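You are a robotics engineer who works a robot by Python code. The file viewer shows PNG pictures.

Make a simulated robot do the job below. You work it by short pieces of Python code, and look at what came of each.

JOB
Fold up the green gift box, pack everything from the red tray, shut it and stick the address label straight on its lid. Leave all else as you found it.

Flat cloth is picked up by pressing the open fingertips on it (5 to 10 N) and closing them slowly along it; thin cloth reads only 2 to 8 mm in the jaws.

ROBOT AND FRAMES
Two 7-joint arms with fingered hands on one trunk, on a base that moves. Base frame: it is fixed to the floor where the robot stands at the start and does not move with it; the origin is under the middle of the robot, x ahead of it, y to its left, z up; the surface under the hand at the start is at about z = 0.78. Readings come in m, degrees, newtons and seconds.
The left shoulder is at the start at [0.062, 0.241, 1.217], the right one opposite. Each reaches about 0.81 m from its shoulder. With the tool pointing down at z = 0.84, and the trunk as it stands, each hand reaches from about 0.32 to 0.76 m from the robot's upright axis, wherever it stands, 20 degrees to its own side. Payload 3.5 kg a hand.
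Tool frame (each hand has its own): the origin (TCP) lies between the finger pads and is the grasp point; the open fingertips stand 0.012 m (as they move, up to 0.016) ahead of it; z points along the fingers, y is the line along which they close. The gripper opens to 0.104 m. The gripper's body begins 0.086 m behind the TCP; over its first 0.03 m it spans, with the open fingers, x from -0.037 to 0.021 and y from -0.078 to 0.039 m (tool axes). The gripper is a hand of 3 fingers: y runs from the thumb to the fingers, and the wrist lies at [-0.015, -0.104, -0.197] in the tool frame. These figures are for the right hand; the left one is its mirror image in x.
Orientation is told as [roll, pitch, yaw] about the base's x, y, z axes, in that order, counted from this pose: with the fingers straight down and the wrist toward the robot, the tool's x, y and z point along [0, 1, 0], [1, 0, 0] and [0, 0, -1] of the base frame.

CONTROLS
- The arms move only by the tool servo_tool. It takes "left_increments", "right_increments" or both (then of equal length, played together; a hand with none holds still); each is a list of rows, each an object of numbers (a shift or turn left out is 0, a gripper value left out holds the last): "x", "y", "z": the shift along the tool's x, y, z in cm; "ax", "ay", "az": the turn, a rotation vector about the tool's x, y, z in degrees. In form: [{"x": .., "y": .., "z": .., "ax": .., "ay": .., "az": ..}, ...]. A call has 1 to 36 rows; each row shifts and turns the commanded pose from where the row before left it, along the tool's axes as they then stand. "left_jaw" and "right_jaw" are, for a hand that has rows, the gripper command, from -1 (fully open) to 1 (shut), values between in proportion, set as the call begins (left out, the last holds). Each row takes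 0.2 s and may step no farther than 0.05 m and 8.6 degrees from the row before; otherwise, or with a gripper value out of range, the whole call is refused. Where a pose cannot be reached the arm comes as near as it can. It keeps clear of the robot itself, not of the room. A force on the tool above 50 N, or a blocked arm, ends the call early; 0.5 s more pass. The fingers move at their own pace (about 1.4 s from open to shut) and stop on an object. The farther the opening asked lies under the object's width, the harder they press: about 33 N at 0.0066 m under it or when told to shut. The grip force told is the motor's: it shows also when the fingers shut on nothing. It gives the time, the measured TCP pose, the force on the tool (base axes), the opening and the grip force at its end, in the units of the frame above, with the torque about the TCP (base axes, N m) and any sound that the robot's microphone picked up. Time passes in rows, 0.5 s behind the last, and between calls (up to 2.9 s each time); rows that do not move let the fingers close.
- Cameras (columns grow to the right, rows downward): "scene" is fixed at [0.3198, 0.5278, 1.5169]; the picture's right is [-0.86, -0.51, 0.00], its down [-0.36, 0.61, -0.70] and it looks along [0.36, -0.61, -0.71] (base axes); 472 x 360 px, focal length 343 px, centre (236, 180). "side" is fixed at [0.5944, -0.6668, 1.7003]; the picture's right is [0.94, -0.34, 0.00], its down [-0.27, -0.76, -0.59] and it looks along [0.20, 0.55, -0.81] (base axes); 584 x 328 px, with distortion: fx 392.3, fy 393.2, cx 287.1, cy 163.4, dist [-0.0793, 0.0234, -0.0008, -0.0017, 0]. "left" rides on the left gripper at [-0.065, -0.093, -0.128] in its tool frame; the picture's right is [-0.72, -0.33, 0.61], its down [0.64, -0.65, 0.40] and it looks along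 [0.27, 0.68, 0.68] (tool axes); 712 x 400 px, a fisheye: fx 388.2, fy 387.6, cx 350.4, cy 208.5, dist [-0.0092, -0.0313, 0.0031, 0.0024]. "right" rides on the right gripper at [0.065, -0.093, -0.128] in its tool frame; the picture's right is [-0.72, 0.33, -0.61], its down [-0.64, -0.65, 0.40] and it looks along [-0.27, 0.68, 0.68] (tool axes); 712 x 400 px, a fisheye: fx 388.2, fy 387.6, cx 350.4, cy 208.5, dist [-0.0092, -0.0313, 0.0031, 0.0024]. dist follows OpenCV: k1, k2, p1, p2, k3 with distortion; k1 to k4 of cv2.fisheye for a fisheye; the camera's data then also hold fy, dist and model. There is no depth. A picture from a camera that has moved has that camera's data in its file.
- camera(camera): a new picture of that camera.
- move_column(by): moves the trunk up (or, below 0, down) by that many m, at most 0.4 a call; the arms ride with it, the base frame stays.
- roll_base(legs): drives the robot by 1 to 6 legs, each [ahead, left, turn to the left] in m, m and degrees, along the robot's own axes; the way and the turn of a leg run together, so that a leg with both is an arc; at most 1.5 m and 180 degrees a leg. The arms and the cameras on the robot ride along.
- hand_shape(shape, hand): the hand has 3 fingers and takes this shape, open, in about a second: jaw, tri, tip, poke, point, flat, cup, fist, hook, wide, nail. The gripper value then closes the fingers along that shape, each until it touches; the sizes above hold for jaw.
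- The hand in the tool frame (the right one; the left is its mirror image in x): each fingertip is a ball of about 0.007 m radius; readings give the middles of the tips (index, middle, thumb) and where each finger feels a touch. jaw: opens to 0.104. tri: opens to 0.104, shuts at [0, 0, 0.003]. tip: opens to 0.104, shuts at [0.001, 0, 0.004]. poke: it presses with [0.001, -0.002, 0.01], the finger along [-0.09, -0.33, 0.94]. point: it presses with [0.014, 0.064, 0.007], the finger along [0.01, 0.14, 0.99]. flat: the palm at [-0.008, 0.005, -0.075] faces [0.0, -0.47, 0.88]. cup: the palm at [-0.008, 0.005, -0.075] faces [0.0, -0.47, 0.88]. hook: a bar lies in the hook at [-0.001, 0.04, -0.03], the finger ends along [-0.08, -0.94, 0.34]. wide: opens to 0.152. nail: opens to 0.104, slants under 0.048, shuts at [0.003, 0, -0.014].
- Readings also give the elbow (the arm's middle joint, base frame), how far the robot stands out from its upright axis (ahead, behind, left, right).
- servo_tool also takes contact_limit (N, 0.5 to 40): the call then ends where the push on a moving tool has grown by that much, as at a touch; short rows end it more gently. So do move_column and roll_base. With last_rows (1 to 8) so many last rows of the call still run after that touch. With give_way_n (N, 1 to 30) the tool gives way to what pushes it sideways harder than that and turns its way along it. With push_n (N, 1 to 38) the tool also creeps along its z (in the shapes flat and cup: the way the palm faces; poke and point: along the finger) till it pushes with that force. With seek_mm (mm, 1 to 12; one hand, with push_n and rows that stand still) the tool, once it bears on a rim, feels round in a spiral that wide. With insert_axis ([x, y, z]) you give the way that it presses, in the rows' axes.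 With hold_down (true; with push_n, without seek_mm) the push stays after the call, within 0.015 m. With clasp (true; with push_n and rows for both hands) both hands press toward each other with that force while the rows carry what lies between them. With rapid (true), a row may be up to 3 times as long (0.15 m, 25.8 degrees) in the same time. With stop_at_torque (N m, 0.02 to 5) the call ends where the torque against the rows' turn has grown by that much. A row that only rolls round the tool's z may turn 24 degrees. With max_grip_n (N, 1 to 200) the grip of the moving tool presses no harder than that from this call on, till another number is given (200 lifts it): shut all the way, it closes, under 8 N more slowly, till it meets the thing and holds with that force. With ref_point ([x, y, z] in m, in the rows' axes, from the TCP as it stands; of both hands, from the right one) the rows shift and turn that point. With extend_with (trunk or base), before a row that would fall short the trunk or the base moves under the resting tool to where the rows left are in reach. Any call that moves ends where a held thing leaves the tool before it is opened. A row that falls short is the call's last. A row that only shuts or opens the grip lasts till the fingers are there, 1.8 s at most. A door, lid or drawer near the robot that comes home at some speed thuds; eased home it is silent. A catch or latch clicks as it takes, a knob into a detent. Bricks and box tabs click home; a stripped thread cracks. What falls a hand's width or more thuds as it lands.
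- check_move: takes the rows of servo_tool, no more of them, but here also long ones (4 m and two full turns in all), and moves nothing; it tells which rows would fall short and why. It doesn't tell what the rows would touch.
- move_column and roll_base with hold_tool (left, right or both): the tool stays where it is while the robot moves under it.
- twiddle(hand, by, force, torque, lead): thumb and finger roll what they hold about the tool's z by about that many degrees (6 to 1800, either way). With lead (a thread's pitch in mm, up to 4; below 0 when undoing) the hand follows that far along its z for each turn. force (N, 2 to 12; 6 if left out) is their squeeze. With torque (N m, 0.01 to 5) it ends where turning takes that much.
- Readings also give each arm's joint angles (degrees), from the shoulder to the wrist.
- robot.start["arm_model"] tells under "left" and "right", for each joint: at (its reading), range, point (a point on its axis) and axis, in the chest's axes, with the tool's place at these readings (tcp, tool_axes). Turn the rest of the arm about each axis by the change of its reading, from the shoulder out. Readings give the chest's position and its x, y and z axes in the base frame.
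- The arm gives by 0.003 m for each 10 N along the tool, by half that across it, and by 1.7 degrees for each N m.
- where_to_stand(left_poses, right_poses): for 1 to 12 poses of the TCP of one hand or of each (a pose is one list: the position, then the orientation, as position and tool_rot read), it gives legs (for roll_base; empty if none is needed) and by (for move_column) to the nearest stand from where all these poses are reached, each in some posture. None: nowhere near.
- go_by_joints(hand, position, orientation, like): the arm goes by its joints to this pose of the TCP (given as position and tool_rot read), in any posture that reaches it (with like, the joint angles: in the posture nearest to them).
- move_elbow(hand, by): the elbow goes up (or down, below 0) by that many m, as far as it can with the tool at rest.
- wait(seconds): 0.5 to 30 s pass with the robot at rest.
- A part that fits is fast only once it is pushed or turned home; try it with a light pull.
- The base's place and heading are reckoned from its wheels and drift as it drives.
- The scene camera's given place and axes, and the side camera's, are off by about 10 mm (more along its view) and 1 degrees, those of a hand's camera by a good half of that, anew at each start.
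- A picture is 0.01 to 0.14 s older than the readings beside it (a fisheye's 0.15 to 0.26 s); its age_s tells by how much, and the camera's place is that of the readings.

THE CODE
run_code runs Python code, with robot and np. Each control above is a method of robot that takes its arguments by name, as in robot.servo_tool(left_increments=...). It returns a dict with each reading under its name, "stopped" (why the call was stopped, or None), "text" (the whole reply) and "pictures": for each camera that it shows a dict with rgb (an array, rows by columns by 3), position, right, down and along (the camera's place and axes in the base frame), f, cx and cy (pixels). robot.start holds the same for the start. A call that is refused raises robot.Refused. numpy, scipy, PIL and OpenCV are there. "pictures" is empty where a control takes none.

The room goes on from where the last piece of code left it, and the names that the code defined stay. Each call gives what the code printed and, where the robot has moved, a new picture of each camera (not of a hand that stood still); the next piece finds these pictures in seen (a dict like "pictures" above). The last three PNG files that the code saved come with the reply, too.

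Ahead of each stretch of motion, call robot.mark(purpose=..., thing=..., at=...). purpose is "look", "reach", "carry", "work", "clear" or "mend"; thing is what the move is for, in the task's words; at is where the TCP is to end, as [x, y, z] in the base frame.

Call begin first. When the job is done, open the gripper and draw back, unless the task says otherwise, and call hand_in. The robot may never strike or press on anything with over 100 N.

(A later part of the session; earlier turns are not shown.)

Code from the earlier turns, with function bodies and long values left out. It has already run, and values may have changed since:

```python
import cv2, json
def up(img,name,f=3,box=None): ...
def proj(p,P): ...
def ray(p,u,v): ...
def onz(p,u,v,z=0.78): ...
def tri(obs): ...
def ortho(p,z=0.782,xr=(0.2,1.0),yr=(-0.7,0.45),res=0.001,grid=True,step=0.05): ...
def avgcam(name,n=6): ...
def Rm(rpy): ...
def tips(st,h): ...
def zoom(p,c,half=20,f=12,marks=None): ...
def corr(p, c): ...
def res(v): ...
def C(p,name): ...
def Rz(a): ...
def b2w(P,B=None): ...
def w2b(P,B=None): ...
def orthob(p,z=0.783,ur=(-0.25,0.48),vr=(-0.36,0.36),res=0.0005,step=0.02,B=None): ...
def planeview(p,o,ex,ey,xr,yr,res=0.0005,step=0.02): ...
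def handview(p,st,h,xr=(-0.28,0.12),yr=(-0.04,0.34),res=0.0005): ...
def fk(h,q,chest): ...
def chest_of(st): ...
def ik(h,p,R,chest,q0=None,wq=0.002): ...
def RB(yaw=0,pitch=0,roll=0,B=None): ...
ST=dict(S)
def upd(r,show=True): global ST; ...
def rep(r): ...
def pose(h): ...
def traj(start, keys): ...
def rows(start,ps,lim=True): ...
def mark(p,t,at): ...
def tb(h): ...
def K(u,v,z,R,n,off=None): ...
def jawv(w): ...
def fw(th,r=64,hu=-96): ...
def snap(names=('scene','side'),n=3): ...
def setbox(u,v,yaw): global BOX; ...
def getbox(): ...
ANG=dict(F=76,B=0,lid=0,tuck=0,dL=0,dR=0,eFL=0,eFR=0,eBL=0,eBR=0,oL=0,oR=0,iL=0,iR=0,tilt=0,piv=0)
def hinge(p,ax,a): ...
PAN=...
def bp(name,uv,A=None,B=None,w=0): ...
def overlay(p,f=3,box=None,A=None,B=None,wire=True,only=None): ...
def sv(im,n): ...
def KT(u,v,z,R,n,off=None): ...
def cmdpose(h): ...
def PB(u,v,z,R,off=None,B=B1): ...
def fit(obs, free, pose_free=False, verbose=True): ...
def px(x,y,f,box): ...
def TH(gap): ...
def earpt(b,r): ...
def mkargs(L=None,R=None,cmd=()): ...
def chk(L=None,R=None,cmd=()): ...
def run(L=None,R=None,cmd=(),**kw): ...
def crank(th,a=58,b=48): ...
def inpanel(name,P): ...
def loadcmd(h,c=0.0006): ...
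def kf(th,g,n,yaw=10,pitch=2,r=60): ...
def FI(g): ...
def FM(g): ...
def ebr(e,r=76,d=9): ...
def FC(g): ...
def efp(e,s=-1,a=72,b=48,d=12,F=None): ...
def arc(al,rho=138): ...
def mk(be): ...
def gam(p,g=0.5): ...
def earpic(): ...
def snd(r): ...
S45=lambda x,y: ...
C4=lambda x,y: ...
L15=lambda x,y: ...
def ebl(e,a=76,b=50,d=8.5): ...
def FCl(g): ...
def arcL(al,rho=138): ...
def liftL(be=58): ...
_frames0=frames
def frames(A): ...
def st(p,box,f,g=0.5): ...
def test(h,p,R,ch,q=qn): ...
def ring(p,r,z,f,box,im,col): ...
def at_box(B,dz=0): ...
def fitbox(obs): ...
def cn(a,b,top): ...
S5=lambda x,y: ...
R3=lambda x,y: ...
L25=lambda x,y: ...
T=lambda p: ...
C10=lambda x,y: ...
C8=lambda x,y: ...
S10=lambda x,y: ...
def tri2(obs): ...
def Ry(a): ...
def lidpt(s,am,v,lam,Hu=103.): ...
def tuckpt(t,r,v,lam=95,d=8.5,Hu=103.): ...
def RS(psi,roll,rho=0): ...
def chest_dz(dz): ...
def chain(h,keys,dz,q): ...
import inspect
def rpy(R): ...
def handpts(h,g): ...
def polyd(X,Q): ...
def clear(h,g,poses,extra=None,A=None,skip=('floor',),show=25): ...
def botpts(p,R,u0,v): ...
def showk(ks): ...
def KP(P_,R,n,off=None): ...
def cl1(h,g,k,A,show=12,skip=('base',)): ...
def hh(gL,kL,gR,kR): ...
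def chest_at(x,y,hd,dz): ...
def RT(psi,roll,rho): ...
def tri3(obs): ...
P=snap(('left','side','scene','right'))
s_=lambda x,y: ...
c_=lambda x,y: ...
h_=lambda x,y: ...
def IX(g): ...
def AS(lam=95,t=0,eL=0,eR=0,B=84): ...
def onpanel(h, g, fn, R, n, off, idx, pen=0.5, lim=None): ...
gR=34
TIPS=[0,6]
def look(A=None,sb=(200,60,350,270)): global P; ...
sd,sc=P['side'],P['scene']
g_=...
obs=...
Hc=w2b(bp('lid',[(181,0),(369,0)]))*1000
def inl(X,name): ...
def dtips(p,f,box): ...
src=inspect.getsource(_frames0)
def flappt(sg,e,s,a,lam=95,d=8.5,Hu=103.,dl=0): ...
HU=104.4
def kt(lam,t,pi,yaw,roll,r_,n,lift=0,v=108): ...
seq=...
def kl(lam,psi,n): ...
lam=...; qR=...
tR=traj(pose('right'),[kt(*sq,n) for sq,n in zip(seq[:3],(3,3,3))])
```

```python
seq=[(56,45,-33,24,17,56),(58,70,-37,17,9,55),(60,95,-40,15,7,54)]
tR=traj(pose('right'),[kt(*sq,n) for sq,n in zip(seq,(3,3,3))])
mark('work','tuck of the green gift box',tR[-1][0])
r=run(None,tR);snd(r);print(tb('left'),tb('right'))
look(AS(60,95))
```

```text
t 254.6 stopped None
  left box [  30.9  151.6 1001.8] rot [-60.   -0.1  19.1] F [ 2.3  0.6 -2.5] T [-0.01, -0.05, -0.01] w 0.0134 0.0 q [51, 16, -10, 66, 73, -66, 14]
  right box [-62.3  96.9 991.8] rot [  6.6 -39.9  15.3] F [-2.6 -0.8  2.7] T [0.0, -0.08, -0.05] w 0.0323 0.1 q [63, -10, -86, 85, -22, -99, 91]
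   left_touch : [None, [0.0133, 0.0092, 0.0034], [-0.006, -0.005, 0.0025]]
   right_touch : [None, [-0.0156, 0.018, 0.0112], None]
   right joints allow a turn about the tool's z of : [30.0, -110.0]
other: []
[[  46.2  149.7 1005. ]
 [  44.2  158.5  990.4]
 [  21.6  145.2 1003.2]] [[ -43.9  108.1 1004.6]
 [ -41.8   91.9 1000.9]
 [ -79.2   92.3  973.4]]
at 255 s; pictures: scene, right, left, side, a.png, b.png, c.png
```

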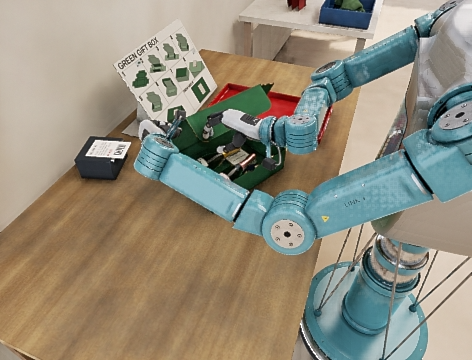

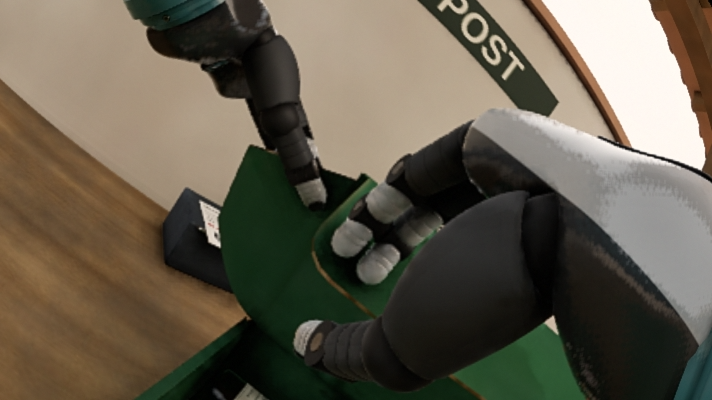

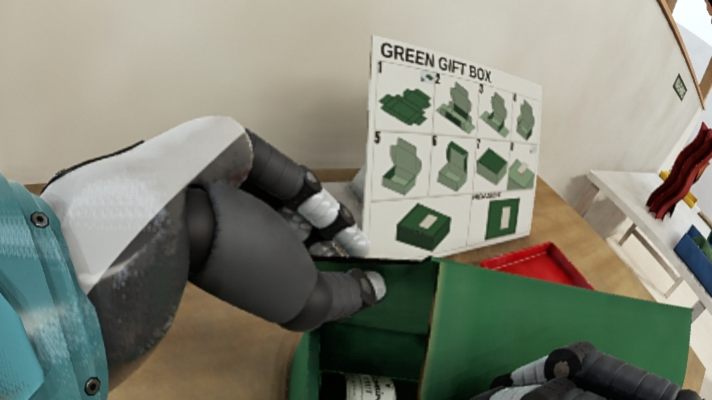

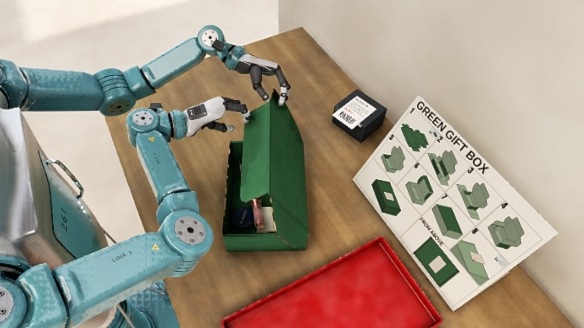

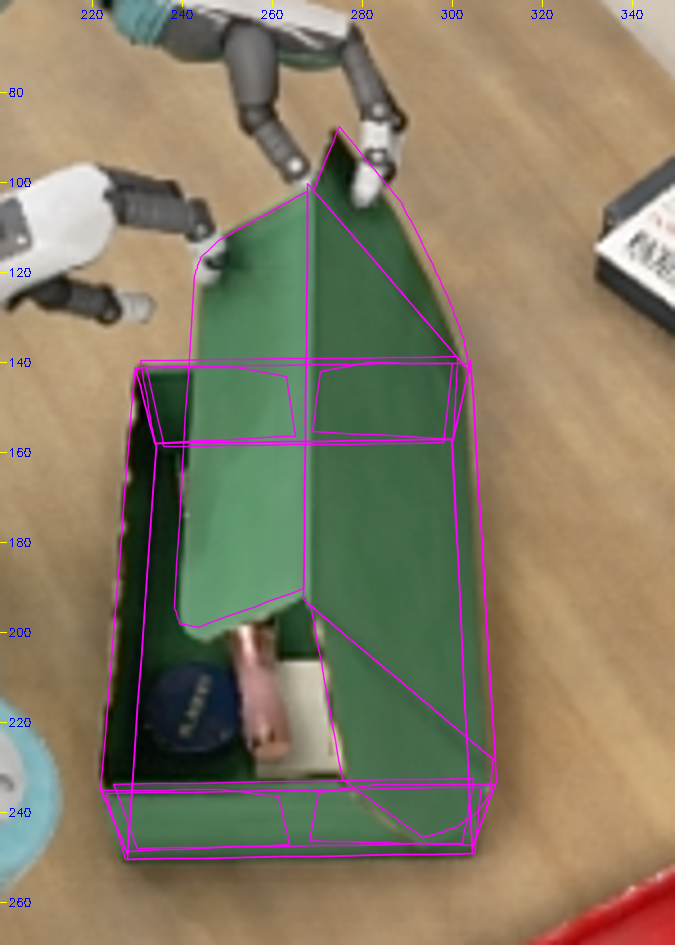

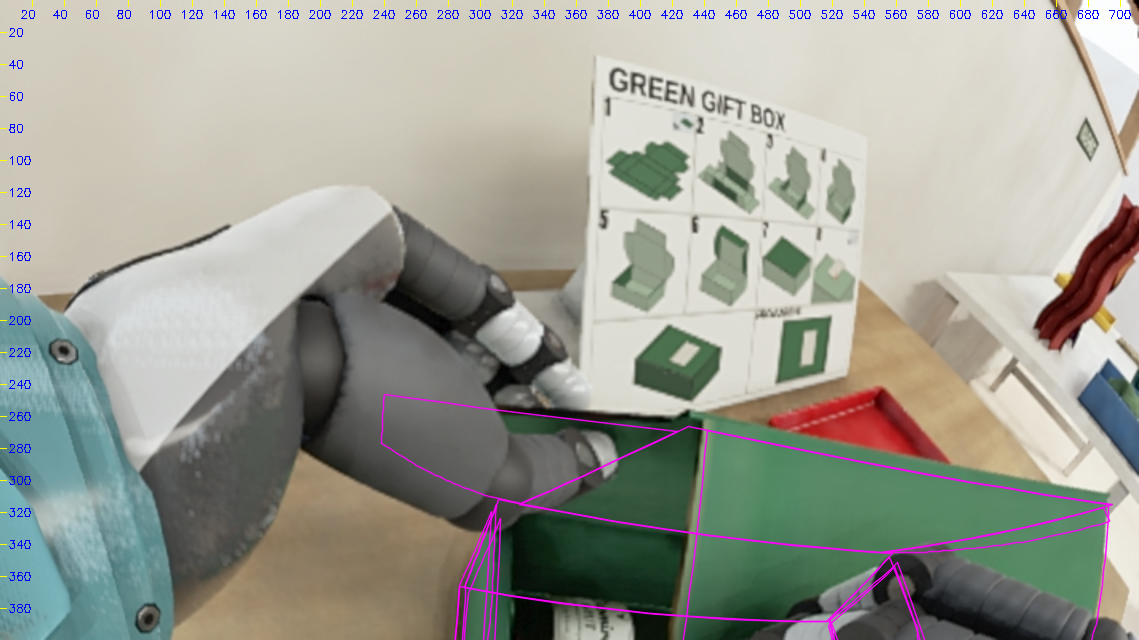

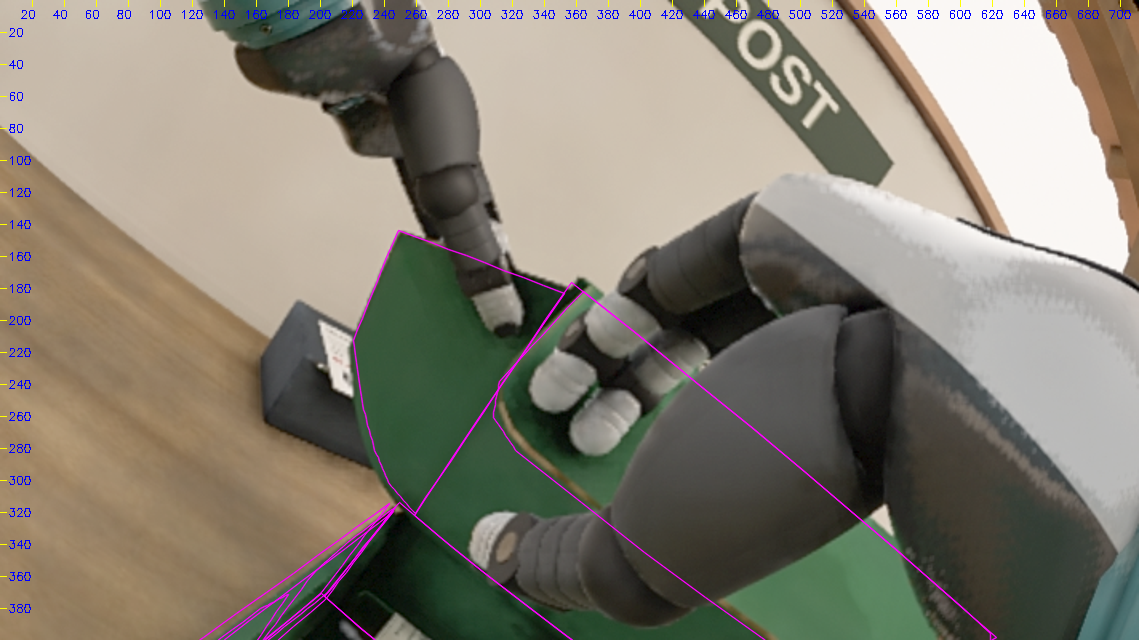

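```python
def kl(lam,psi,n): return KP(lidpt(154,2,150,lam,HU),RS(psi,-60),n)
seq=[(69,122,-43,16,8,53),(80,141,-45,16,8,51),(87,106,-40,16,8,54)];ns=(3,4,4)
tR=traj(pose('right'),[kt(*sq,n) for sq,n in zip(seq,ns)])
tL=traj(pose('left'),[kl(sq[0],psi,n) for sq,psi,n in zip(seq,(22,26,28),ns)])
if chk(tL,tR):
    r=run(tL[:7],tR[:7]);snd(r);print(tb('left'),tb('right'))
    look(AS(80,141))
```

```text
check: every row is in reach
t 256.8 stopped None
  left box [  74.6  149.  1017.5] rot [-59.8   0.1  26.1] F [ 3.   1.2 -0.5] T [0.02, -0.05, 0.02] w 0.0127 0.0 q [55, 12, -13, 62, 65, -60, 21]
  right box [ 18.   97.2 998.1] rot [  8.2 -44.9  16.2] F [-3.5  0.3  0. ] T [0.0, -0.03, 0.02] w 0.0339 0.0 q [67, -2, -85, 81, -23, -85, 94]
   left_touch : [None, [0.0121, 0.0107, 0.0034], None]
   right_touch : [None, [-0.0152, 0.0234, 0.0124], None]
   left joints allow a turn about the tool's z of : [40.0, -70.0]
   right joints allow a turn about the tool's z of : [50.0, -110.0]
other: []
[[  90.1  149.  1020.6]
 [  87.   157.5 1006.1]
 [  62.6  139.9 1016.5]] [[  35.   108.4 1012.8]
 [  41.5   93.3 1012.3]
 [   2.8   92.9  978.2]]
at 257 s; pictures: scene, right, left, side, a.png, b.png, c.png
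```

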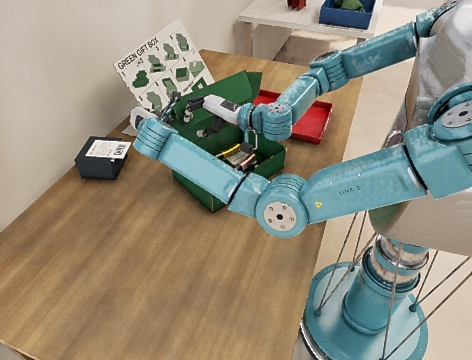

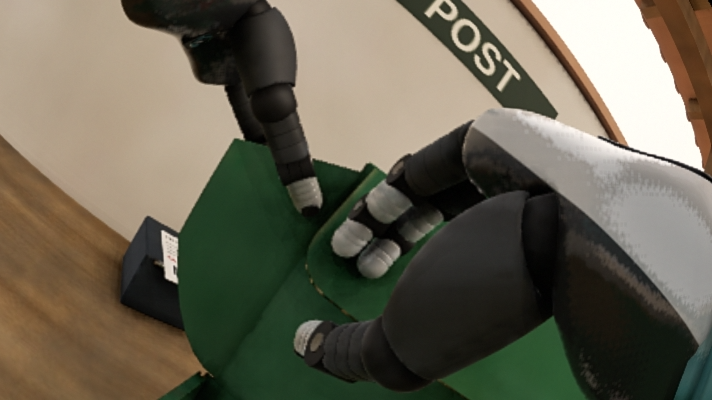

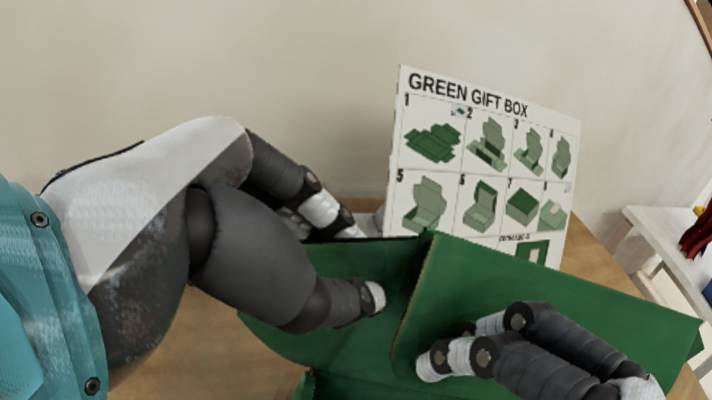

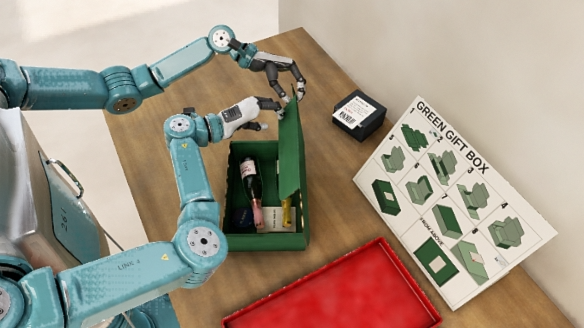

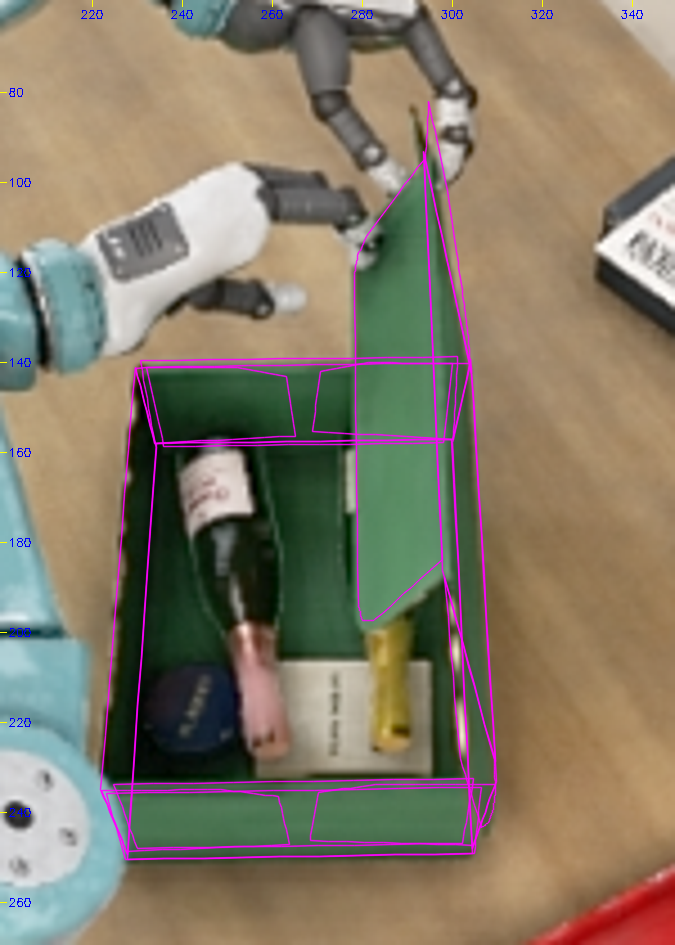

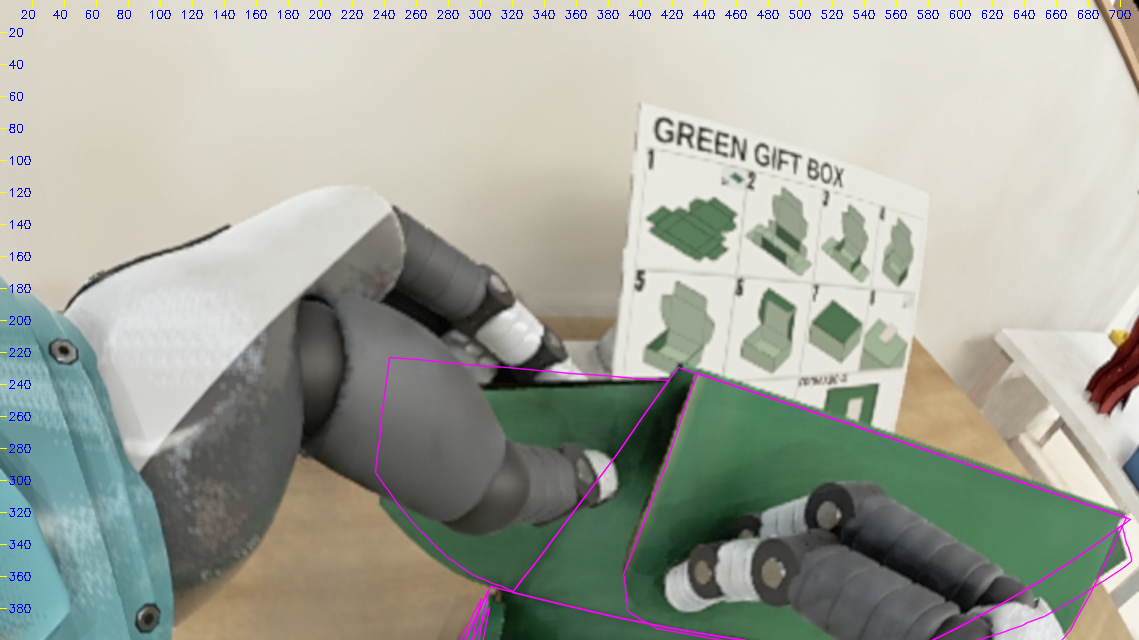

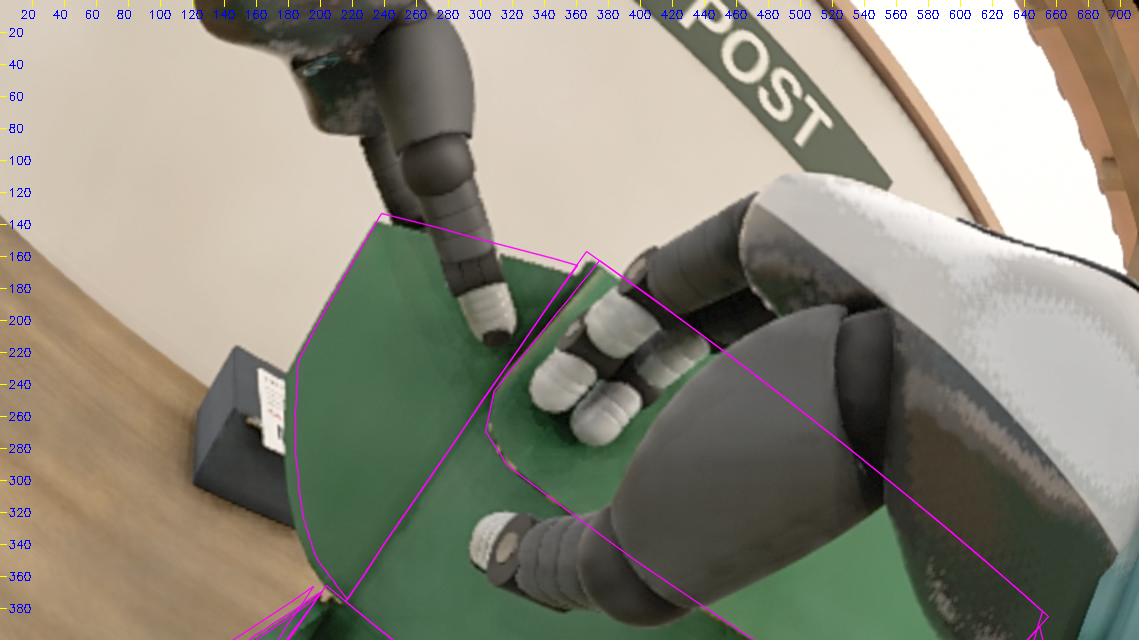

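```python
gL=88
def kf(e,s,a_,psi,n,lam=82,lift=0,roll=-62,g=None): return onpanel('left',g or gL,lambda d:flappt(1,e,s,a_,lam,d+lift,HU),RS(psi,roll),n,FCl(g or gL),TIPS,pen=1.5)
qL=np.array(ST['left_joint angles'],float)
SEQ=[((5,125,56,24),(82,130,-43,16,8,52),5),((35,122,54,26),(82,128,-43,16,8,52),3),((70,120,51,28),(82,118,-42,16,8,53),3),((100,118,48,32),(82,100,-40,16,8,55),4)]
for a_,b_,n in SEQ:
    a=kf(*a_,1);b=kt(*b_,1);qL,eL_,_,_=ik('left',a[0],a[1],chest_of(ST),qL)
    print(a_,(w2b(a[0])*1000).round(),cl1('left',gL,a,AS(82,b_[1],a_[0]),10),qL.round(),round(eL_,4),hh(gL,a,gR,b))
tL=traj(pose('left'),[kf(*a_,n) for a_,b_,n in SEQ]);tR=traj(pose('right'),[kt(*b_,n) for a_,b_,n in SEQ])
print(np.array([w2b(p)*1000 for p,R in tL]).round().astype(int).tolist());chk(tL,tR)
```

```text
(5, 125, 56, 24) [ 44. 167. 995.] [('dL', [(6, -2), (7, -2), (0, 3)])] [ 51.  15. -10.  62.  72. -62.  14.] 0.0 (36, 12, 12)
(35, 122, 54, 26) [ 16. 157. 988.] [('dL', [(6, -2), (0, -2), (7, 5)])] [ 43.  17.  -9.  75.  70. -61.  21.] 0.0 (34, 12, 13)
(70, 120, 51, 28) [ -3. 133. 983.] [('dL', [(0, -2), (6, 3), (1, 10)])] [ 36.  18. -10.  86.  65. -59.  29.] 0.0 (27, 12, 14)
(100, 118, 48, 32) [ -5. 106. 981.] [('dL', [(0, -1), (6, 6)])] [ 31.  16. -11.  94.  56. -56.  38.] 0.0 (8, 23, 23)
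[[72, 153, 1014], [66, 158, 1009], [59, 162, 1004], [52, 166, 999], [44, 167, 995], [35, 166, 992], [25, 162, 990], [16, 157, 988], [8, 151, 986], [1, 142, 984], [-3, 133, 983], [-4, 125, 982], [-4, 117, 981], [-5, 110, 981], [-5, 106, 981]]
check: every row is in reach
at 257 s; pictures: scene, side
```

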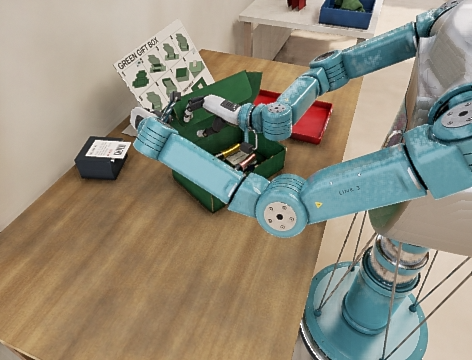

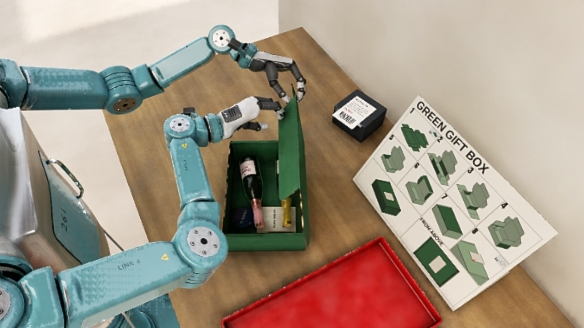

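```python
SEQ=[((3,127,57,23,),(82,130,-43,18,10,52),5),((35,122,55,22),(82,128,-42,21,13,53),3),((70,118,52,20),(82,118,-40,24,16,55),3),((100,112,49,20),(82,100,-37,26,18,57),4)]
kLs=[kf(*SEQ[0][0],5,lift=4)]+[kf(*a_,n) for a_,b_,n in SEQ[1:]];kRs=[kt(*b_,n) for a_,b_,n in SEQ]
print([hh(gL,a,gR,b) for a,b in zip(kLs,kRs)])
tL=traj(pose('left'),kLs);tR=traj(pose('right'),kRs)
if chk(tL,tR):
    mark('work','left dust flap of the green gift box',tL[-1][0])
    r=run(tL[:11],tR[:11],left_jaw=jawv(gL));snd(r);print(tb('left'),tb('right'))
    look(AS(82,118,70))
```

```text
[(40, 12, 12), (44, 12, 12), (46, 12, 12), (49, 12, 12)]
check: every row is in reach
t 259.4 stopped None
  left box [ -7.3 143.1 982.6] rot [-62.2  -0.2  20.5] F [2.2 2.6 1.4] T [0.0, -0.06, 0.08] w 0.0879 0.1 q [40, 18, -8, 78, 74, -65, 17]
  right box [  11.4   92.5 1018.2] rot [ 15.6 -39.7  23.8] F [-2.9 -1.4  2. ] T [0.0, -0.08, -0.01] w 0.0341 0.1 q [69, 8, -82, 94, -13, -74, 93]
   left_touch : [[-0.0069, 0.0481, 0.0065], None, None]
   right_touch : [None, [-0.0148, 0.0226, 0.0118], None]
   left joints allow a turn about the tool's z of : [50.0, -110.0]
   right joints allow a turn about the tool's z of : [110.0, -190.0]
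other: []
[[ 42.5 155.8 986.4]
 [ 39.4 162.2 971.2]
 [-54.5 122.6 981.6]] [[  27.2  106.5 1031.7]
 [  36.7   93.2 1029.4]
 [  -4.9   85.9  999.9]]
at 259 s; pictures: scene, right, left, side, a.png, b.png, c.png
```

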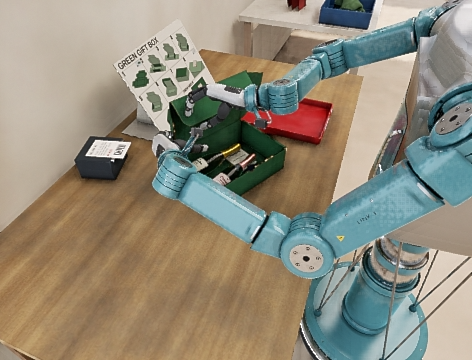

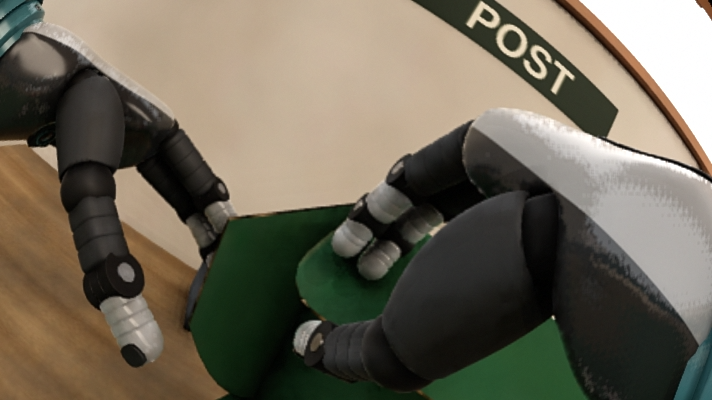

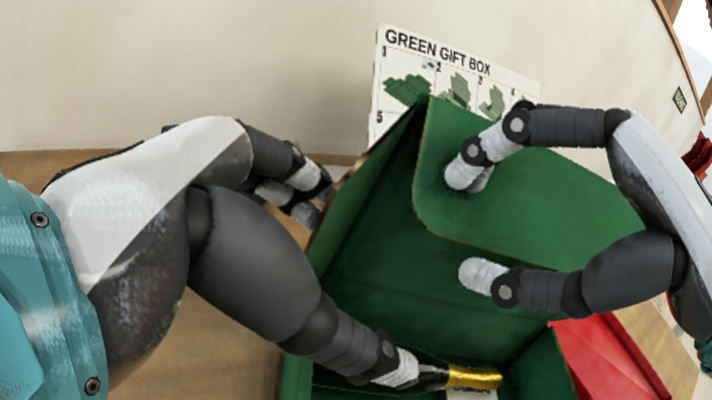

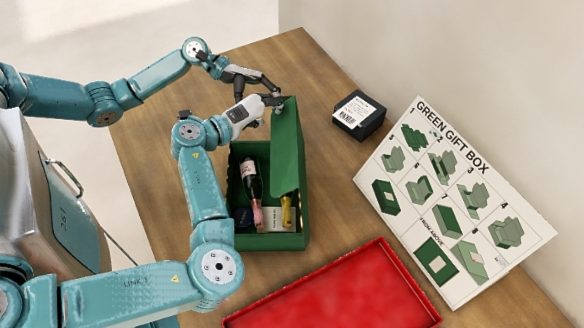

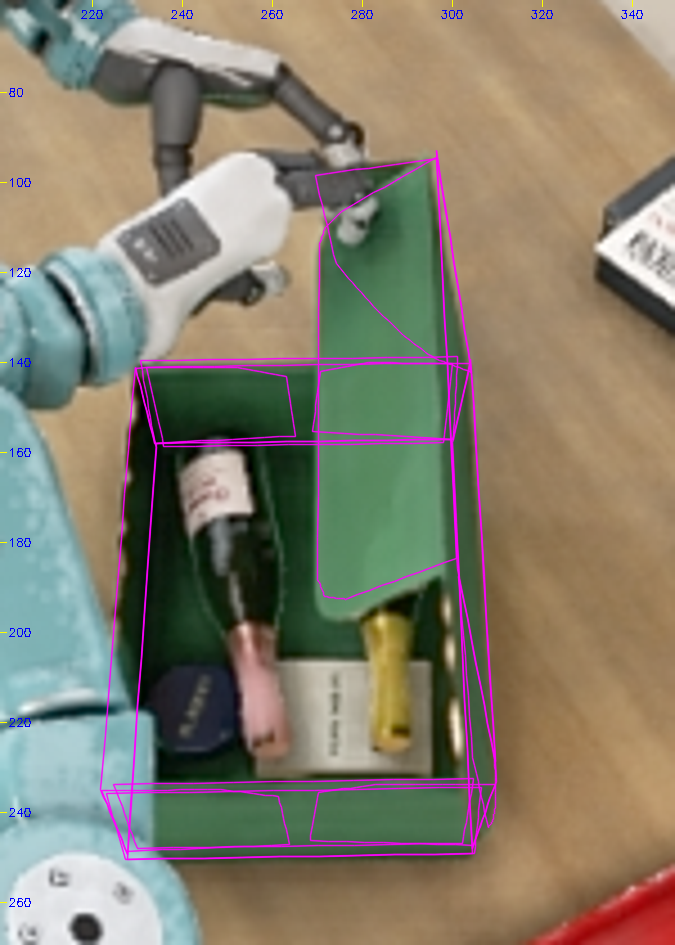

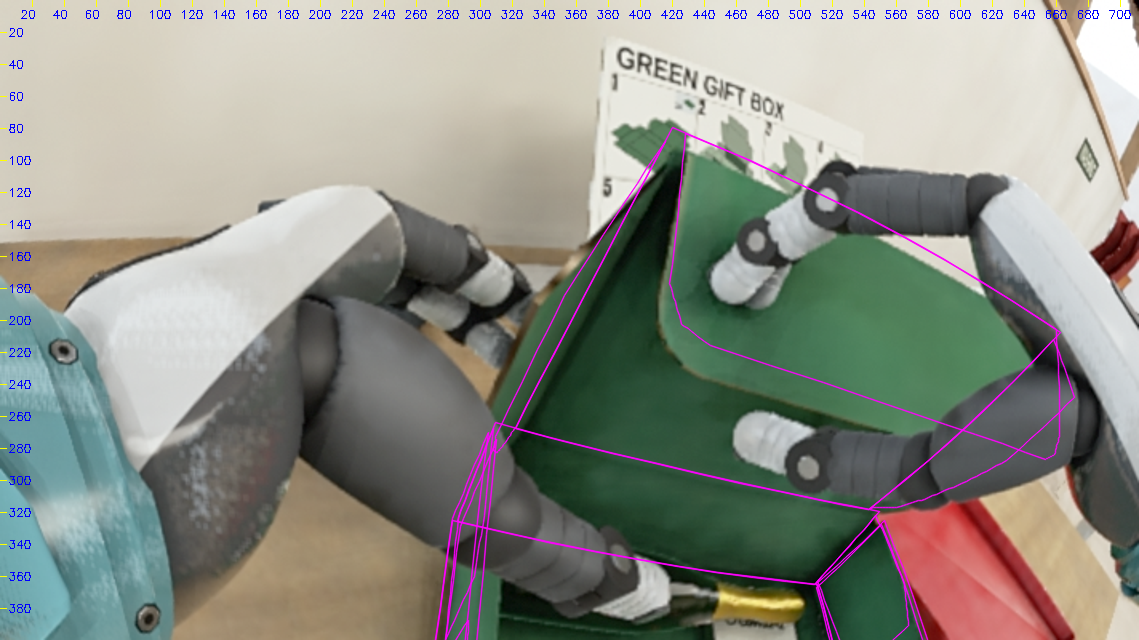

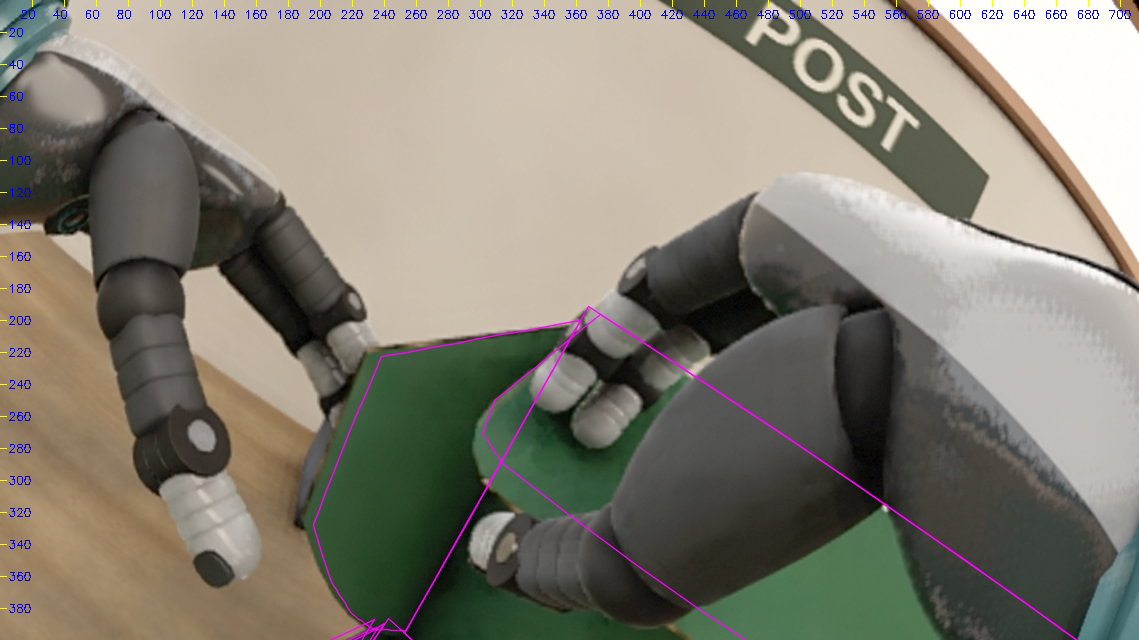

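```python
kLs=[kf(84,115,52,20,3,lam=80),kf(112,112,50,22,3,lam=80)];kRs=[kt(80,102,-37,26,18,56,3),kt(80,92,-36,27,20,57,3)]
print([hh(gL,a,gR,b) for a,b in zip(kLs,kRs)])
tL=traj(pose('left'),kLs);tR=traj(pose('right'),kRs)
r=run(tL,tR);snd(r);print(tb('left'),tb('right'))
look(AS(80,92,110))
```

```text
[(49, 12, 12), (51, 13, 12)]
t 261.1 stopped None
  left box [-13.7 104.5 969.3] rot [-61.8   0.   21.6] F [ 0.1  2.5 -0.1] T [-0.03, -0.02, 0.18] w 0.0888 0.1 q [35, 16, -10, 86, 68, -62, 23]
  right box [3.0000e-01 9.4000e+01 1.0408e+03] rot [ 19.9 -36.4  27.1] F [ 0.2 -0.3  1.2] T [0.01, -0.01, -0.01] w 0.0336 0.0 q [71, 12, -79, 99, -5, -70, 92]
   left_touch : [[-0.0091, 0.0558, 0.0097], None, None]
   right_touch : [None, [-0.015, 0.0231, 0.0129], None]
   left joints allow a turn about the tool's z of : [70.0, -120.0]
   right joints allow a turn about the tool's z of : [120.0, -360.0]
other: []
[[ 35.5 117.1 972.7]
 [ 33.  125.2 957. ]
 [-60.5  83.1 968.5]] [[  15.6  109.3 1053.5]
 [  26.7   97.8 1049.8]
 [ -16.6   86.2 1023.6]]
at 261 s; pictures: scene, right, left, side, a.png, b.png, c.png
```

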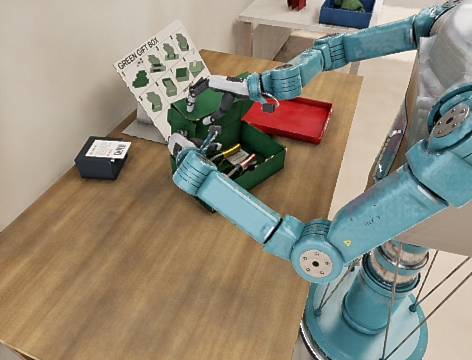

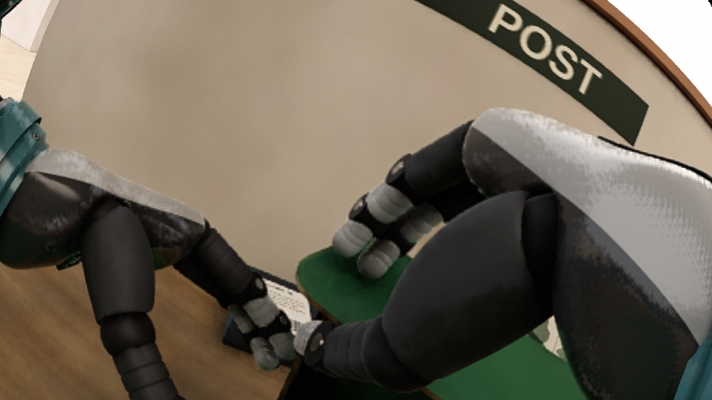

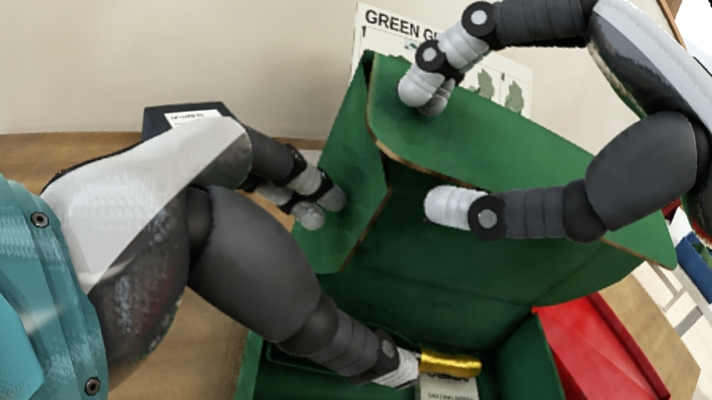

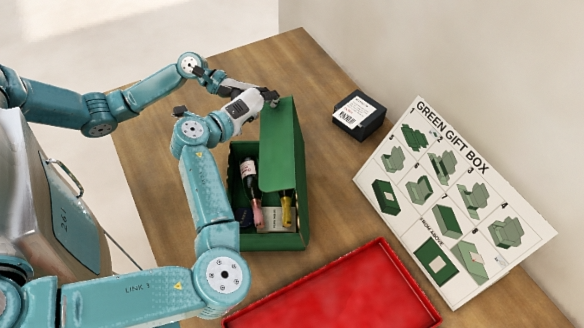

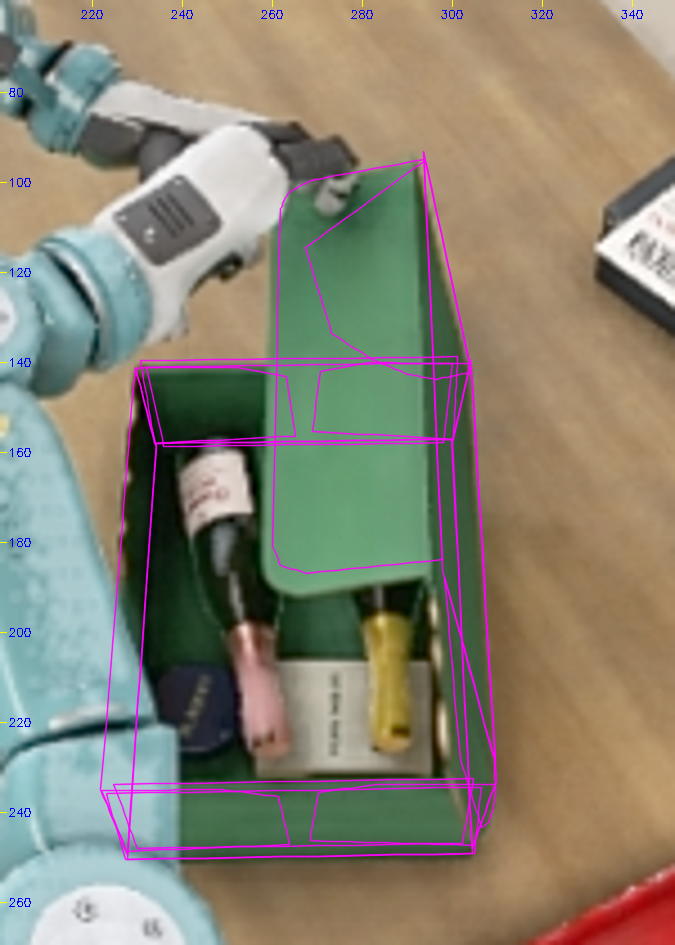

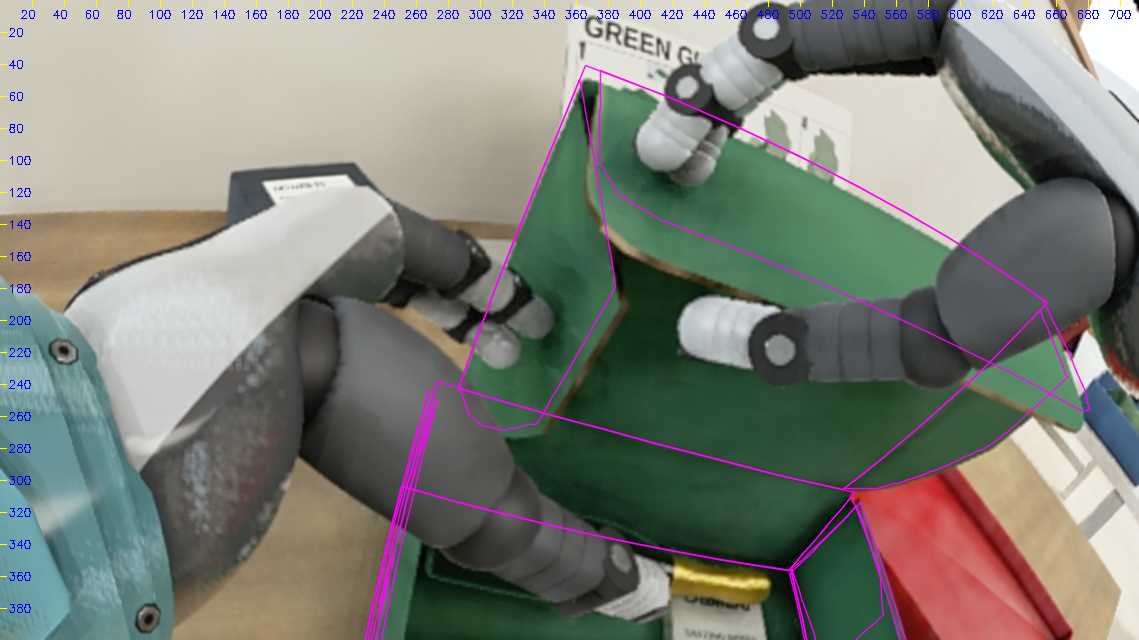

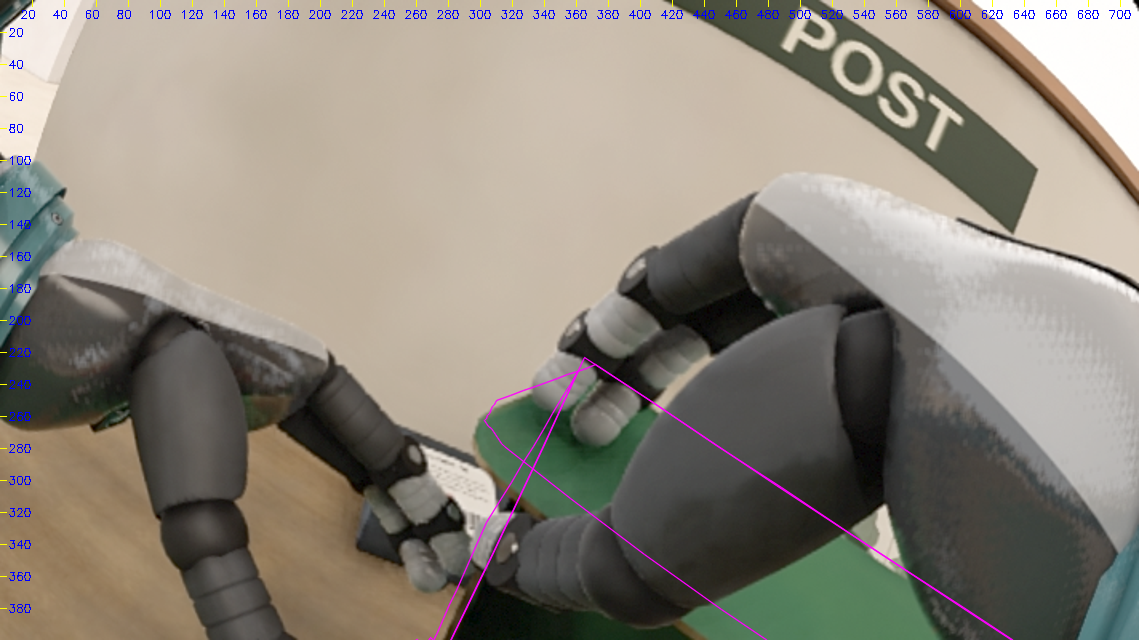

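```python
def armpts(h,k,q):
    q,e,a,pts=ik(h,k[0],k[1],chest_of(ST),q);E,Wr=pts[3]*1000,pts[5]*1000
    Hs=np.array([np.r_[E+(Wr-E)*s,58-14*s] for s in np.linspace(0,1,7)]);return q,e,Hs
def allpts(h,g,k,q):
    q,e,Hs=armpts(h,k,q);a=handpts(h,g);return q,e,np.vstack([np.c_[k[0]*1000+a[:,:3]@k[1].T,a[:,3]],Hs])
def sim2(tL,gLs,tR,gRs,Afn,show=10):
    qL=np.array(ST['left_joint angles'],float);qR=np.array(ST['right_joint angles'],float);n=max(len(tL),len(tR))
    for i in range(n):
        a=tL[min(i,len(tL)-1)];b=tR[min(i,len(tR)-1)];gl=gLs(i);gr=gRs(i);A=Afn(i)
        qL,eL_,X=allpts('left',gl,a,qL);qR,eR_,Y=allpts('right',gr,b,qR)
        D=np.linalg.norm(X[:,None,:3]-Y[None,:,:3],axis=2)-X[:,3][:,None]-Y[:,3][None];j=np.unravel_index(D.argmin(),D.shape)
        print(i,(w2b(a[0])*1000).round().astype(int),cl1('left',gl,a,A,show),(w2b(b[0])*1000).round().astype(int),cl1('right',gr,b,A,show),'hh',int(D.min()),[int(x) for x in j],'' if max(eL_,eR_)<1e-3 else 'IK!')
ramp=lambda a,b:(lambda i:float(a+np.sign(b-a)*min(abs(b-a),15*(i+1))))
LAM=79
def ksup(n,lift=0,v=-106): return onpanel('left',8,lambda d:lidpt(122,d+lift,v,LAM,HU),RS(47,-62),n,FCl(8),TIPS,pen=0.5)
def krf(e,s,a_,psi,n,lam=LAM,lift=0,rho=10): return KP(flappt(-1,e,s,a_,lam,8.5+lift,HU),RS(psi,72,rho),n,TH(56))
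kR=[K(-12,90,1075,RB(27,-34,22),3),K(15,-40,1115,RB(24,-20,40),4),K(125,-180,1090,RS(12,68,8),5),krf(0,130,56,10,4,lift=14)]
kL=[K(-20,140,968,RS(24,-62),4),K(-28,110,965,RS(30,-62),3),K(-10,-30,972,RS(42,-62),5),ksup(4,lift=4)]
tL=traj(pose('left'),kL);tR=traj(pose('right'),kR)
sim2(tL,ramp(88,8),tR,ramp(34,56),lambda i:AS(LAM,max(70,96-10*(i+1)),max(56,112-10*(i+1))));chk(tL,tR)
```

```text
0 [-15 114 969] [('dL', [(0, -1), (6, 7)])] [  -4   94 1049] [('tuck', [(6, 7)])] hh 52 [13, 12] 
1 [-16 126 969] [('dL', [(0, -1), (6, 6)])] [ -10   92 1062] [] hh 64 [13, 12] 
2 [-18 136 968] [('dL', [(0, -7), (6, 2), (1, 8)])] [ -12   90 1075] [] hh 81 [13, 12] 
3 [-20 140 968] [('dL', [(1, -1), (0, 6), (6, 8)])] [ -10   74 1087] [] hh 105 [13, 12] 
4 [-23 135 967] [('dL', [(2, 6)])] [  -4   39 1100] [] hh 138 [12, 12] 
5 [-26 124 966] [] [   5   -3 1111] [] hh 170 [12, 12] 
6 [-28 110 965] [] [  15  -40 1115] [] hh 192 [12, 12] 
7 [-27  90 965] [] [  32  -74 1114] [] hh 203 [12, 12] 
8 [-25  62 966] [] [  59 -110 1110] [] hh 211 [12, 12] 
9 [-21  30 968] [] [  88 -144 1105] [] hh 215 [0, 12] 
10 [-16  -3 970] [] [ 112 -170 1098] [] hh 211 [0, 12] 
11 [-10 -30 972] [] [ 125 -180 1090] [] hh 196 [0, 12] 
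12 [  2 -55 975] [] [ 129 -181 1074] [] hh 164 [0, 12] 
13 [ 23 -81 980] [] [ 133 -182 1048] [] hh 124 [0, 12] 
14 [  43 -101  984] [] [ 135 -182 1022] [] hh 87 [12, 12] 
15 [  56 -113  987] [('lid', [(3, 4), (2, 4), (1, 4)])] [ 136 -182 1006] [] hh 67 [12, 12] 
check: every row is in reach
at 261 s; pictures: scene, side
```

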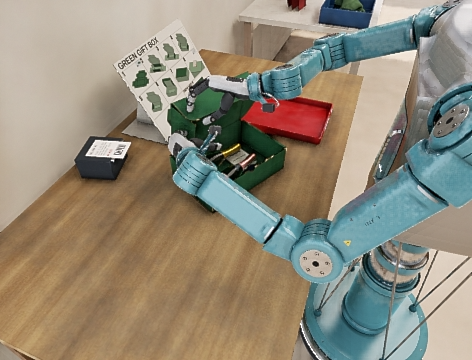

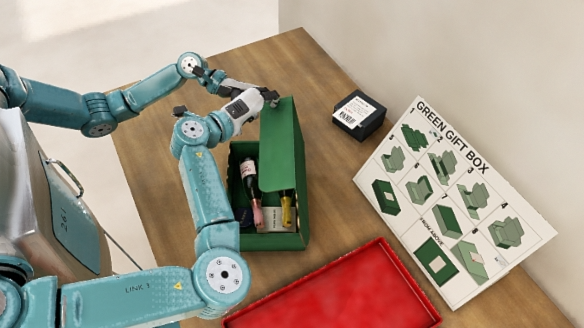

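```python
def ksup(n,lift=0,v=-104,lam=None): return onpanel('left',8,lambda d:lidpt(122,d+lift,v,lam or LAM,HU),RS(56,-62),n,FCl(8),TIPS,pen=0.5)
kL=[K(-24,140,968,RS(24,-62),4),K(-32,110,965,RS(31,-62),3),K(-14,-30,972,RS(47,-62),5),ksup(4,lift=10)]
kR[-1]=krf(0,130,56,10,4,lift=18)
tL=traj(pose('left'),kL);tR=traj(pose('right'),kR)
mark('reach','right dust flap of the green gift box',tR[-1][0])
r=run(tL,tR,left_jaw=jawv(8),right_jaw=jawv(56));snd(r);print(tb('left'),tb('right'))
look(AS(LAM,70,56))
```

```text
t 264.8 stopped None
  left box [  52.  -115.2  987.1] rot [-62.    0.4  55.8] F [ 0.2  0.2 -0.3] T [0.02, -0.02, 0.04] w 0.0076 0.0 q [34, -4, -51, 98, -20, -62, 111]
  right box [ 140.7 -183.9 1003.7] rot [70.4 -9.5 10.3] F [ 0.6  0.5 -0.2] T [0.03, -0.04, 0.02] w 0.0562 0.1 q [66, 64, -84, 96, 76, 10, 68]
   left joints allow a turn about the tool's z of : [360.0, -20.0]
   right joints allow a turn about the tool's z of : [0.0, -90.0]
other: []
[[  63.8 -109.6  989.6]
 [  57.1 -104.9  976.1]
 [  47.8 -127.   985.6]] [[ 172.7 -172.3 1013.7]
 [ 176.5 -176.7  998.2]
 [ 105.3 -187.5  996.6]]
at 265 s; pictures: scene, right, left, side, a.png, b.png, c.png
```

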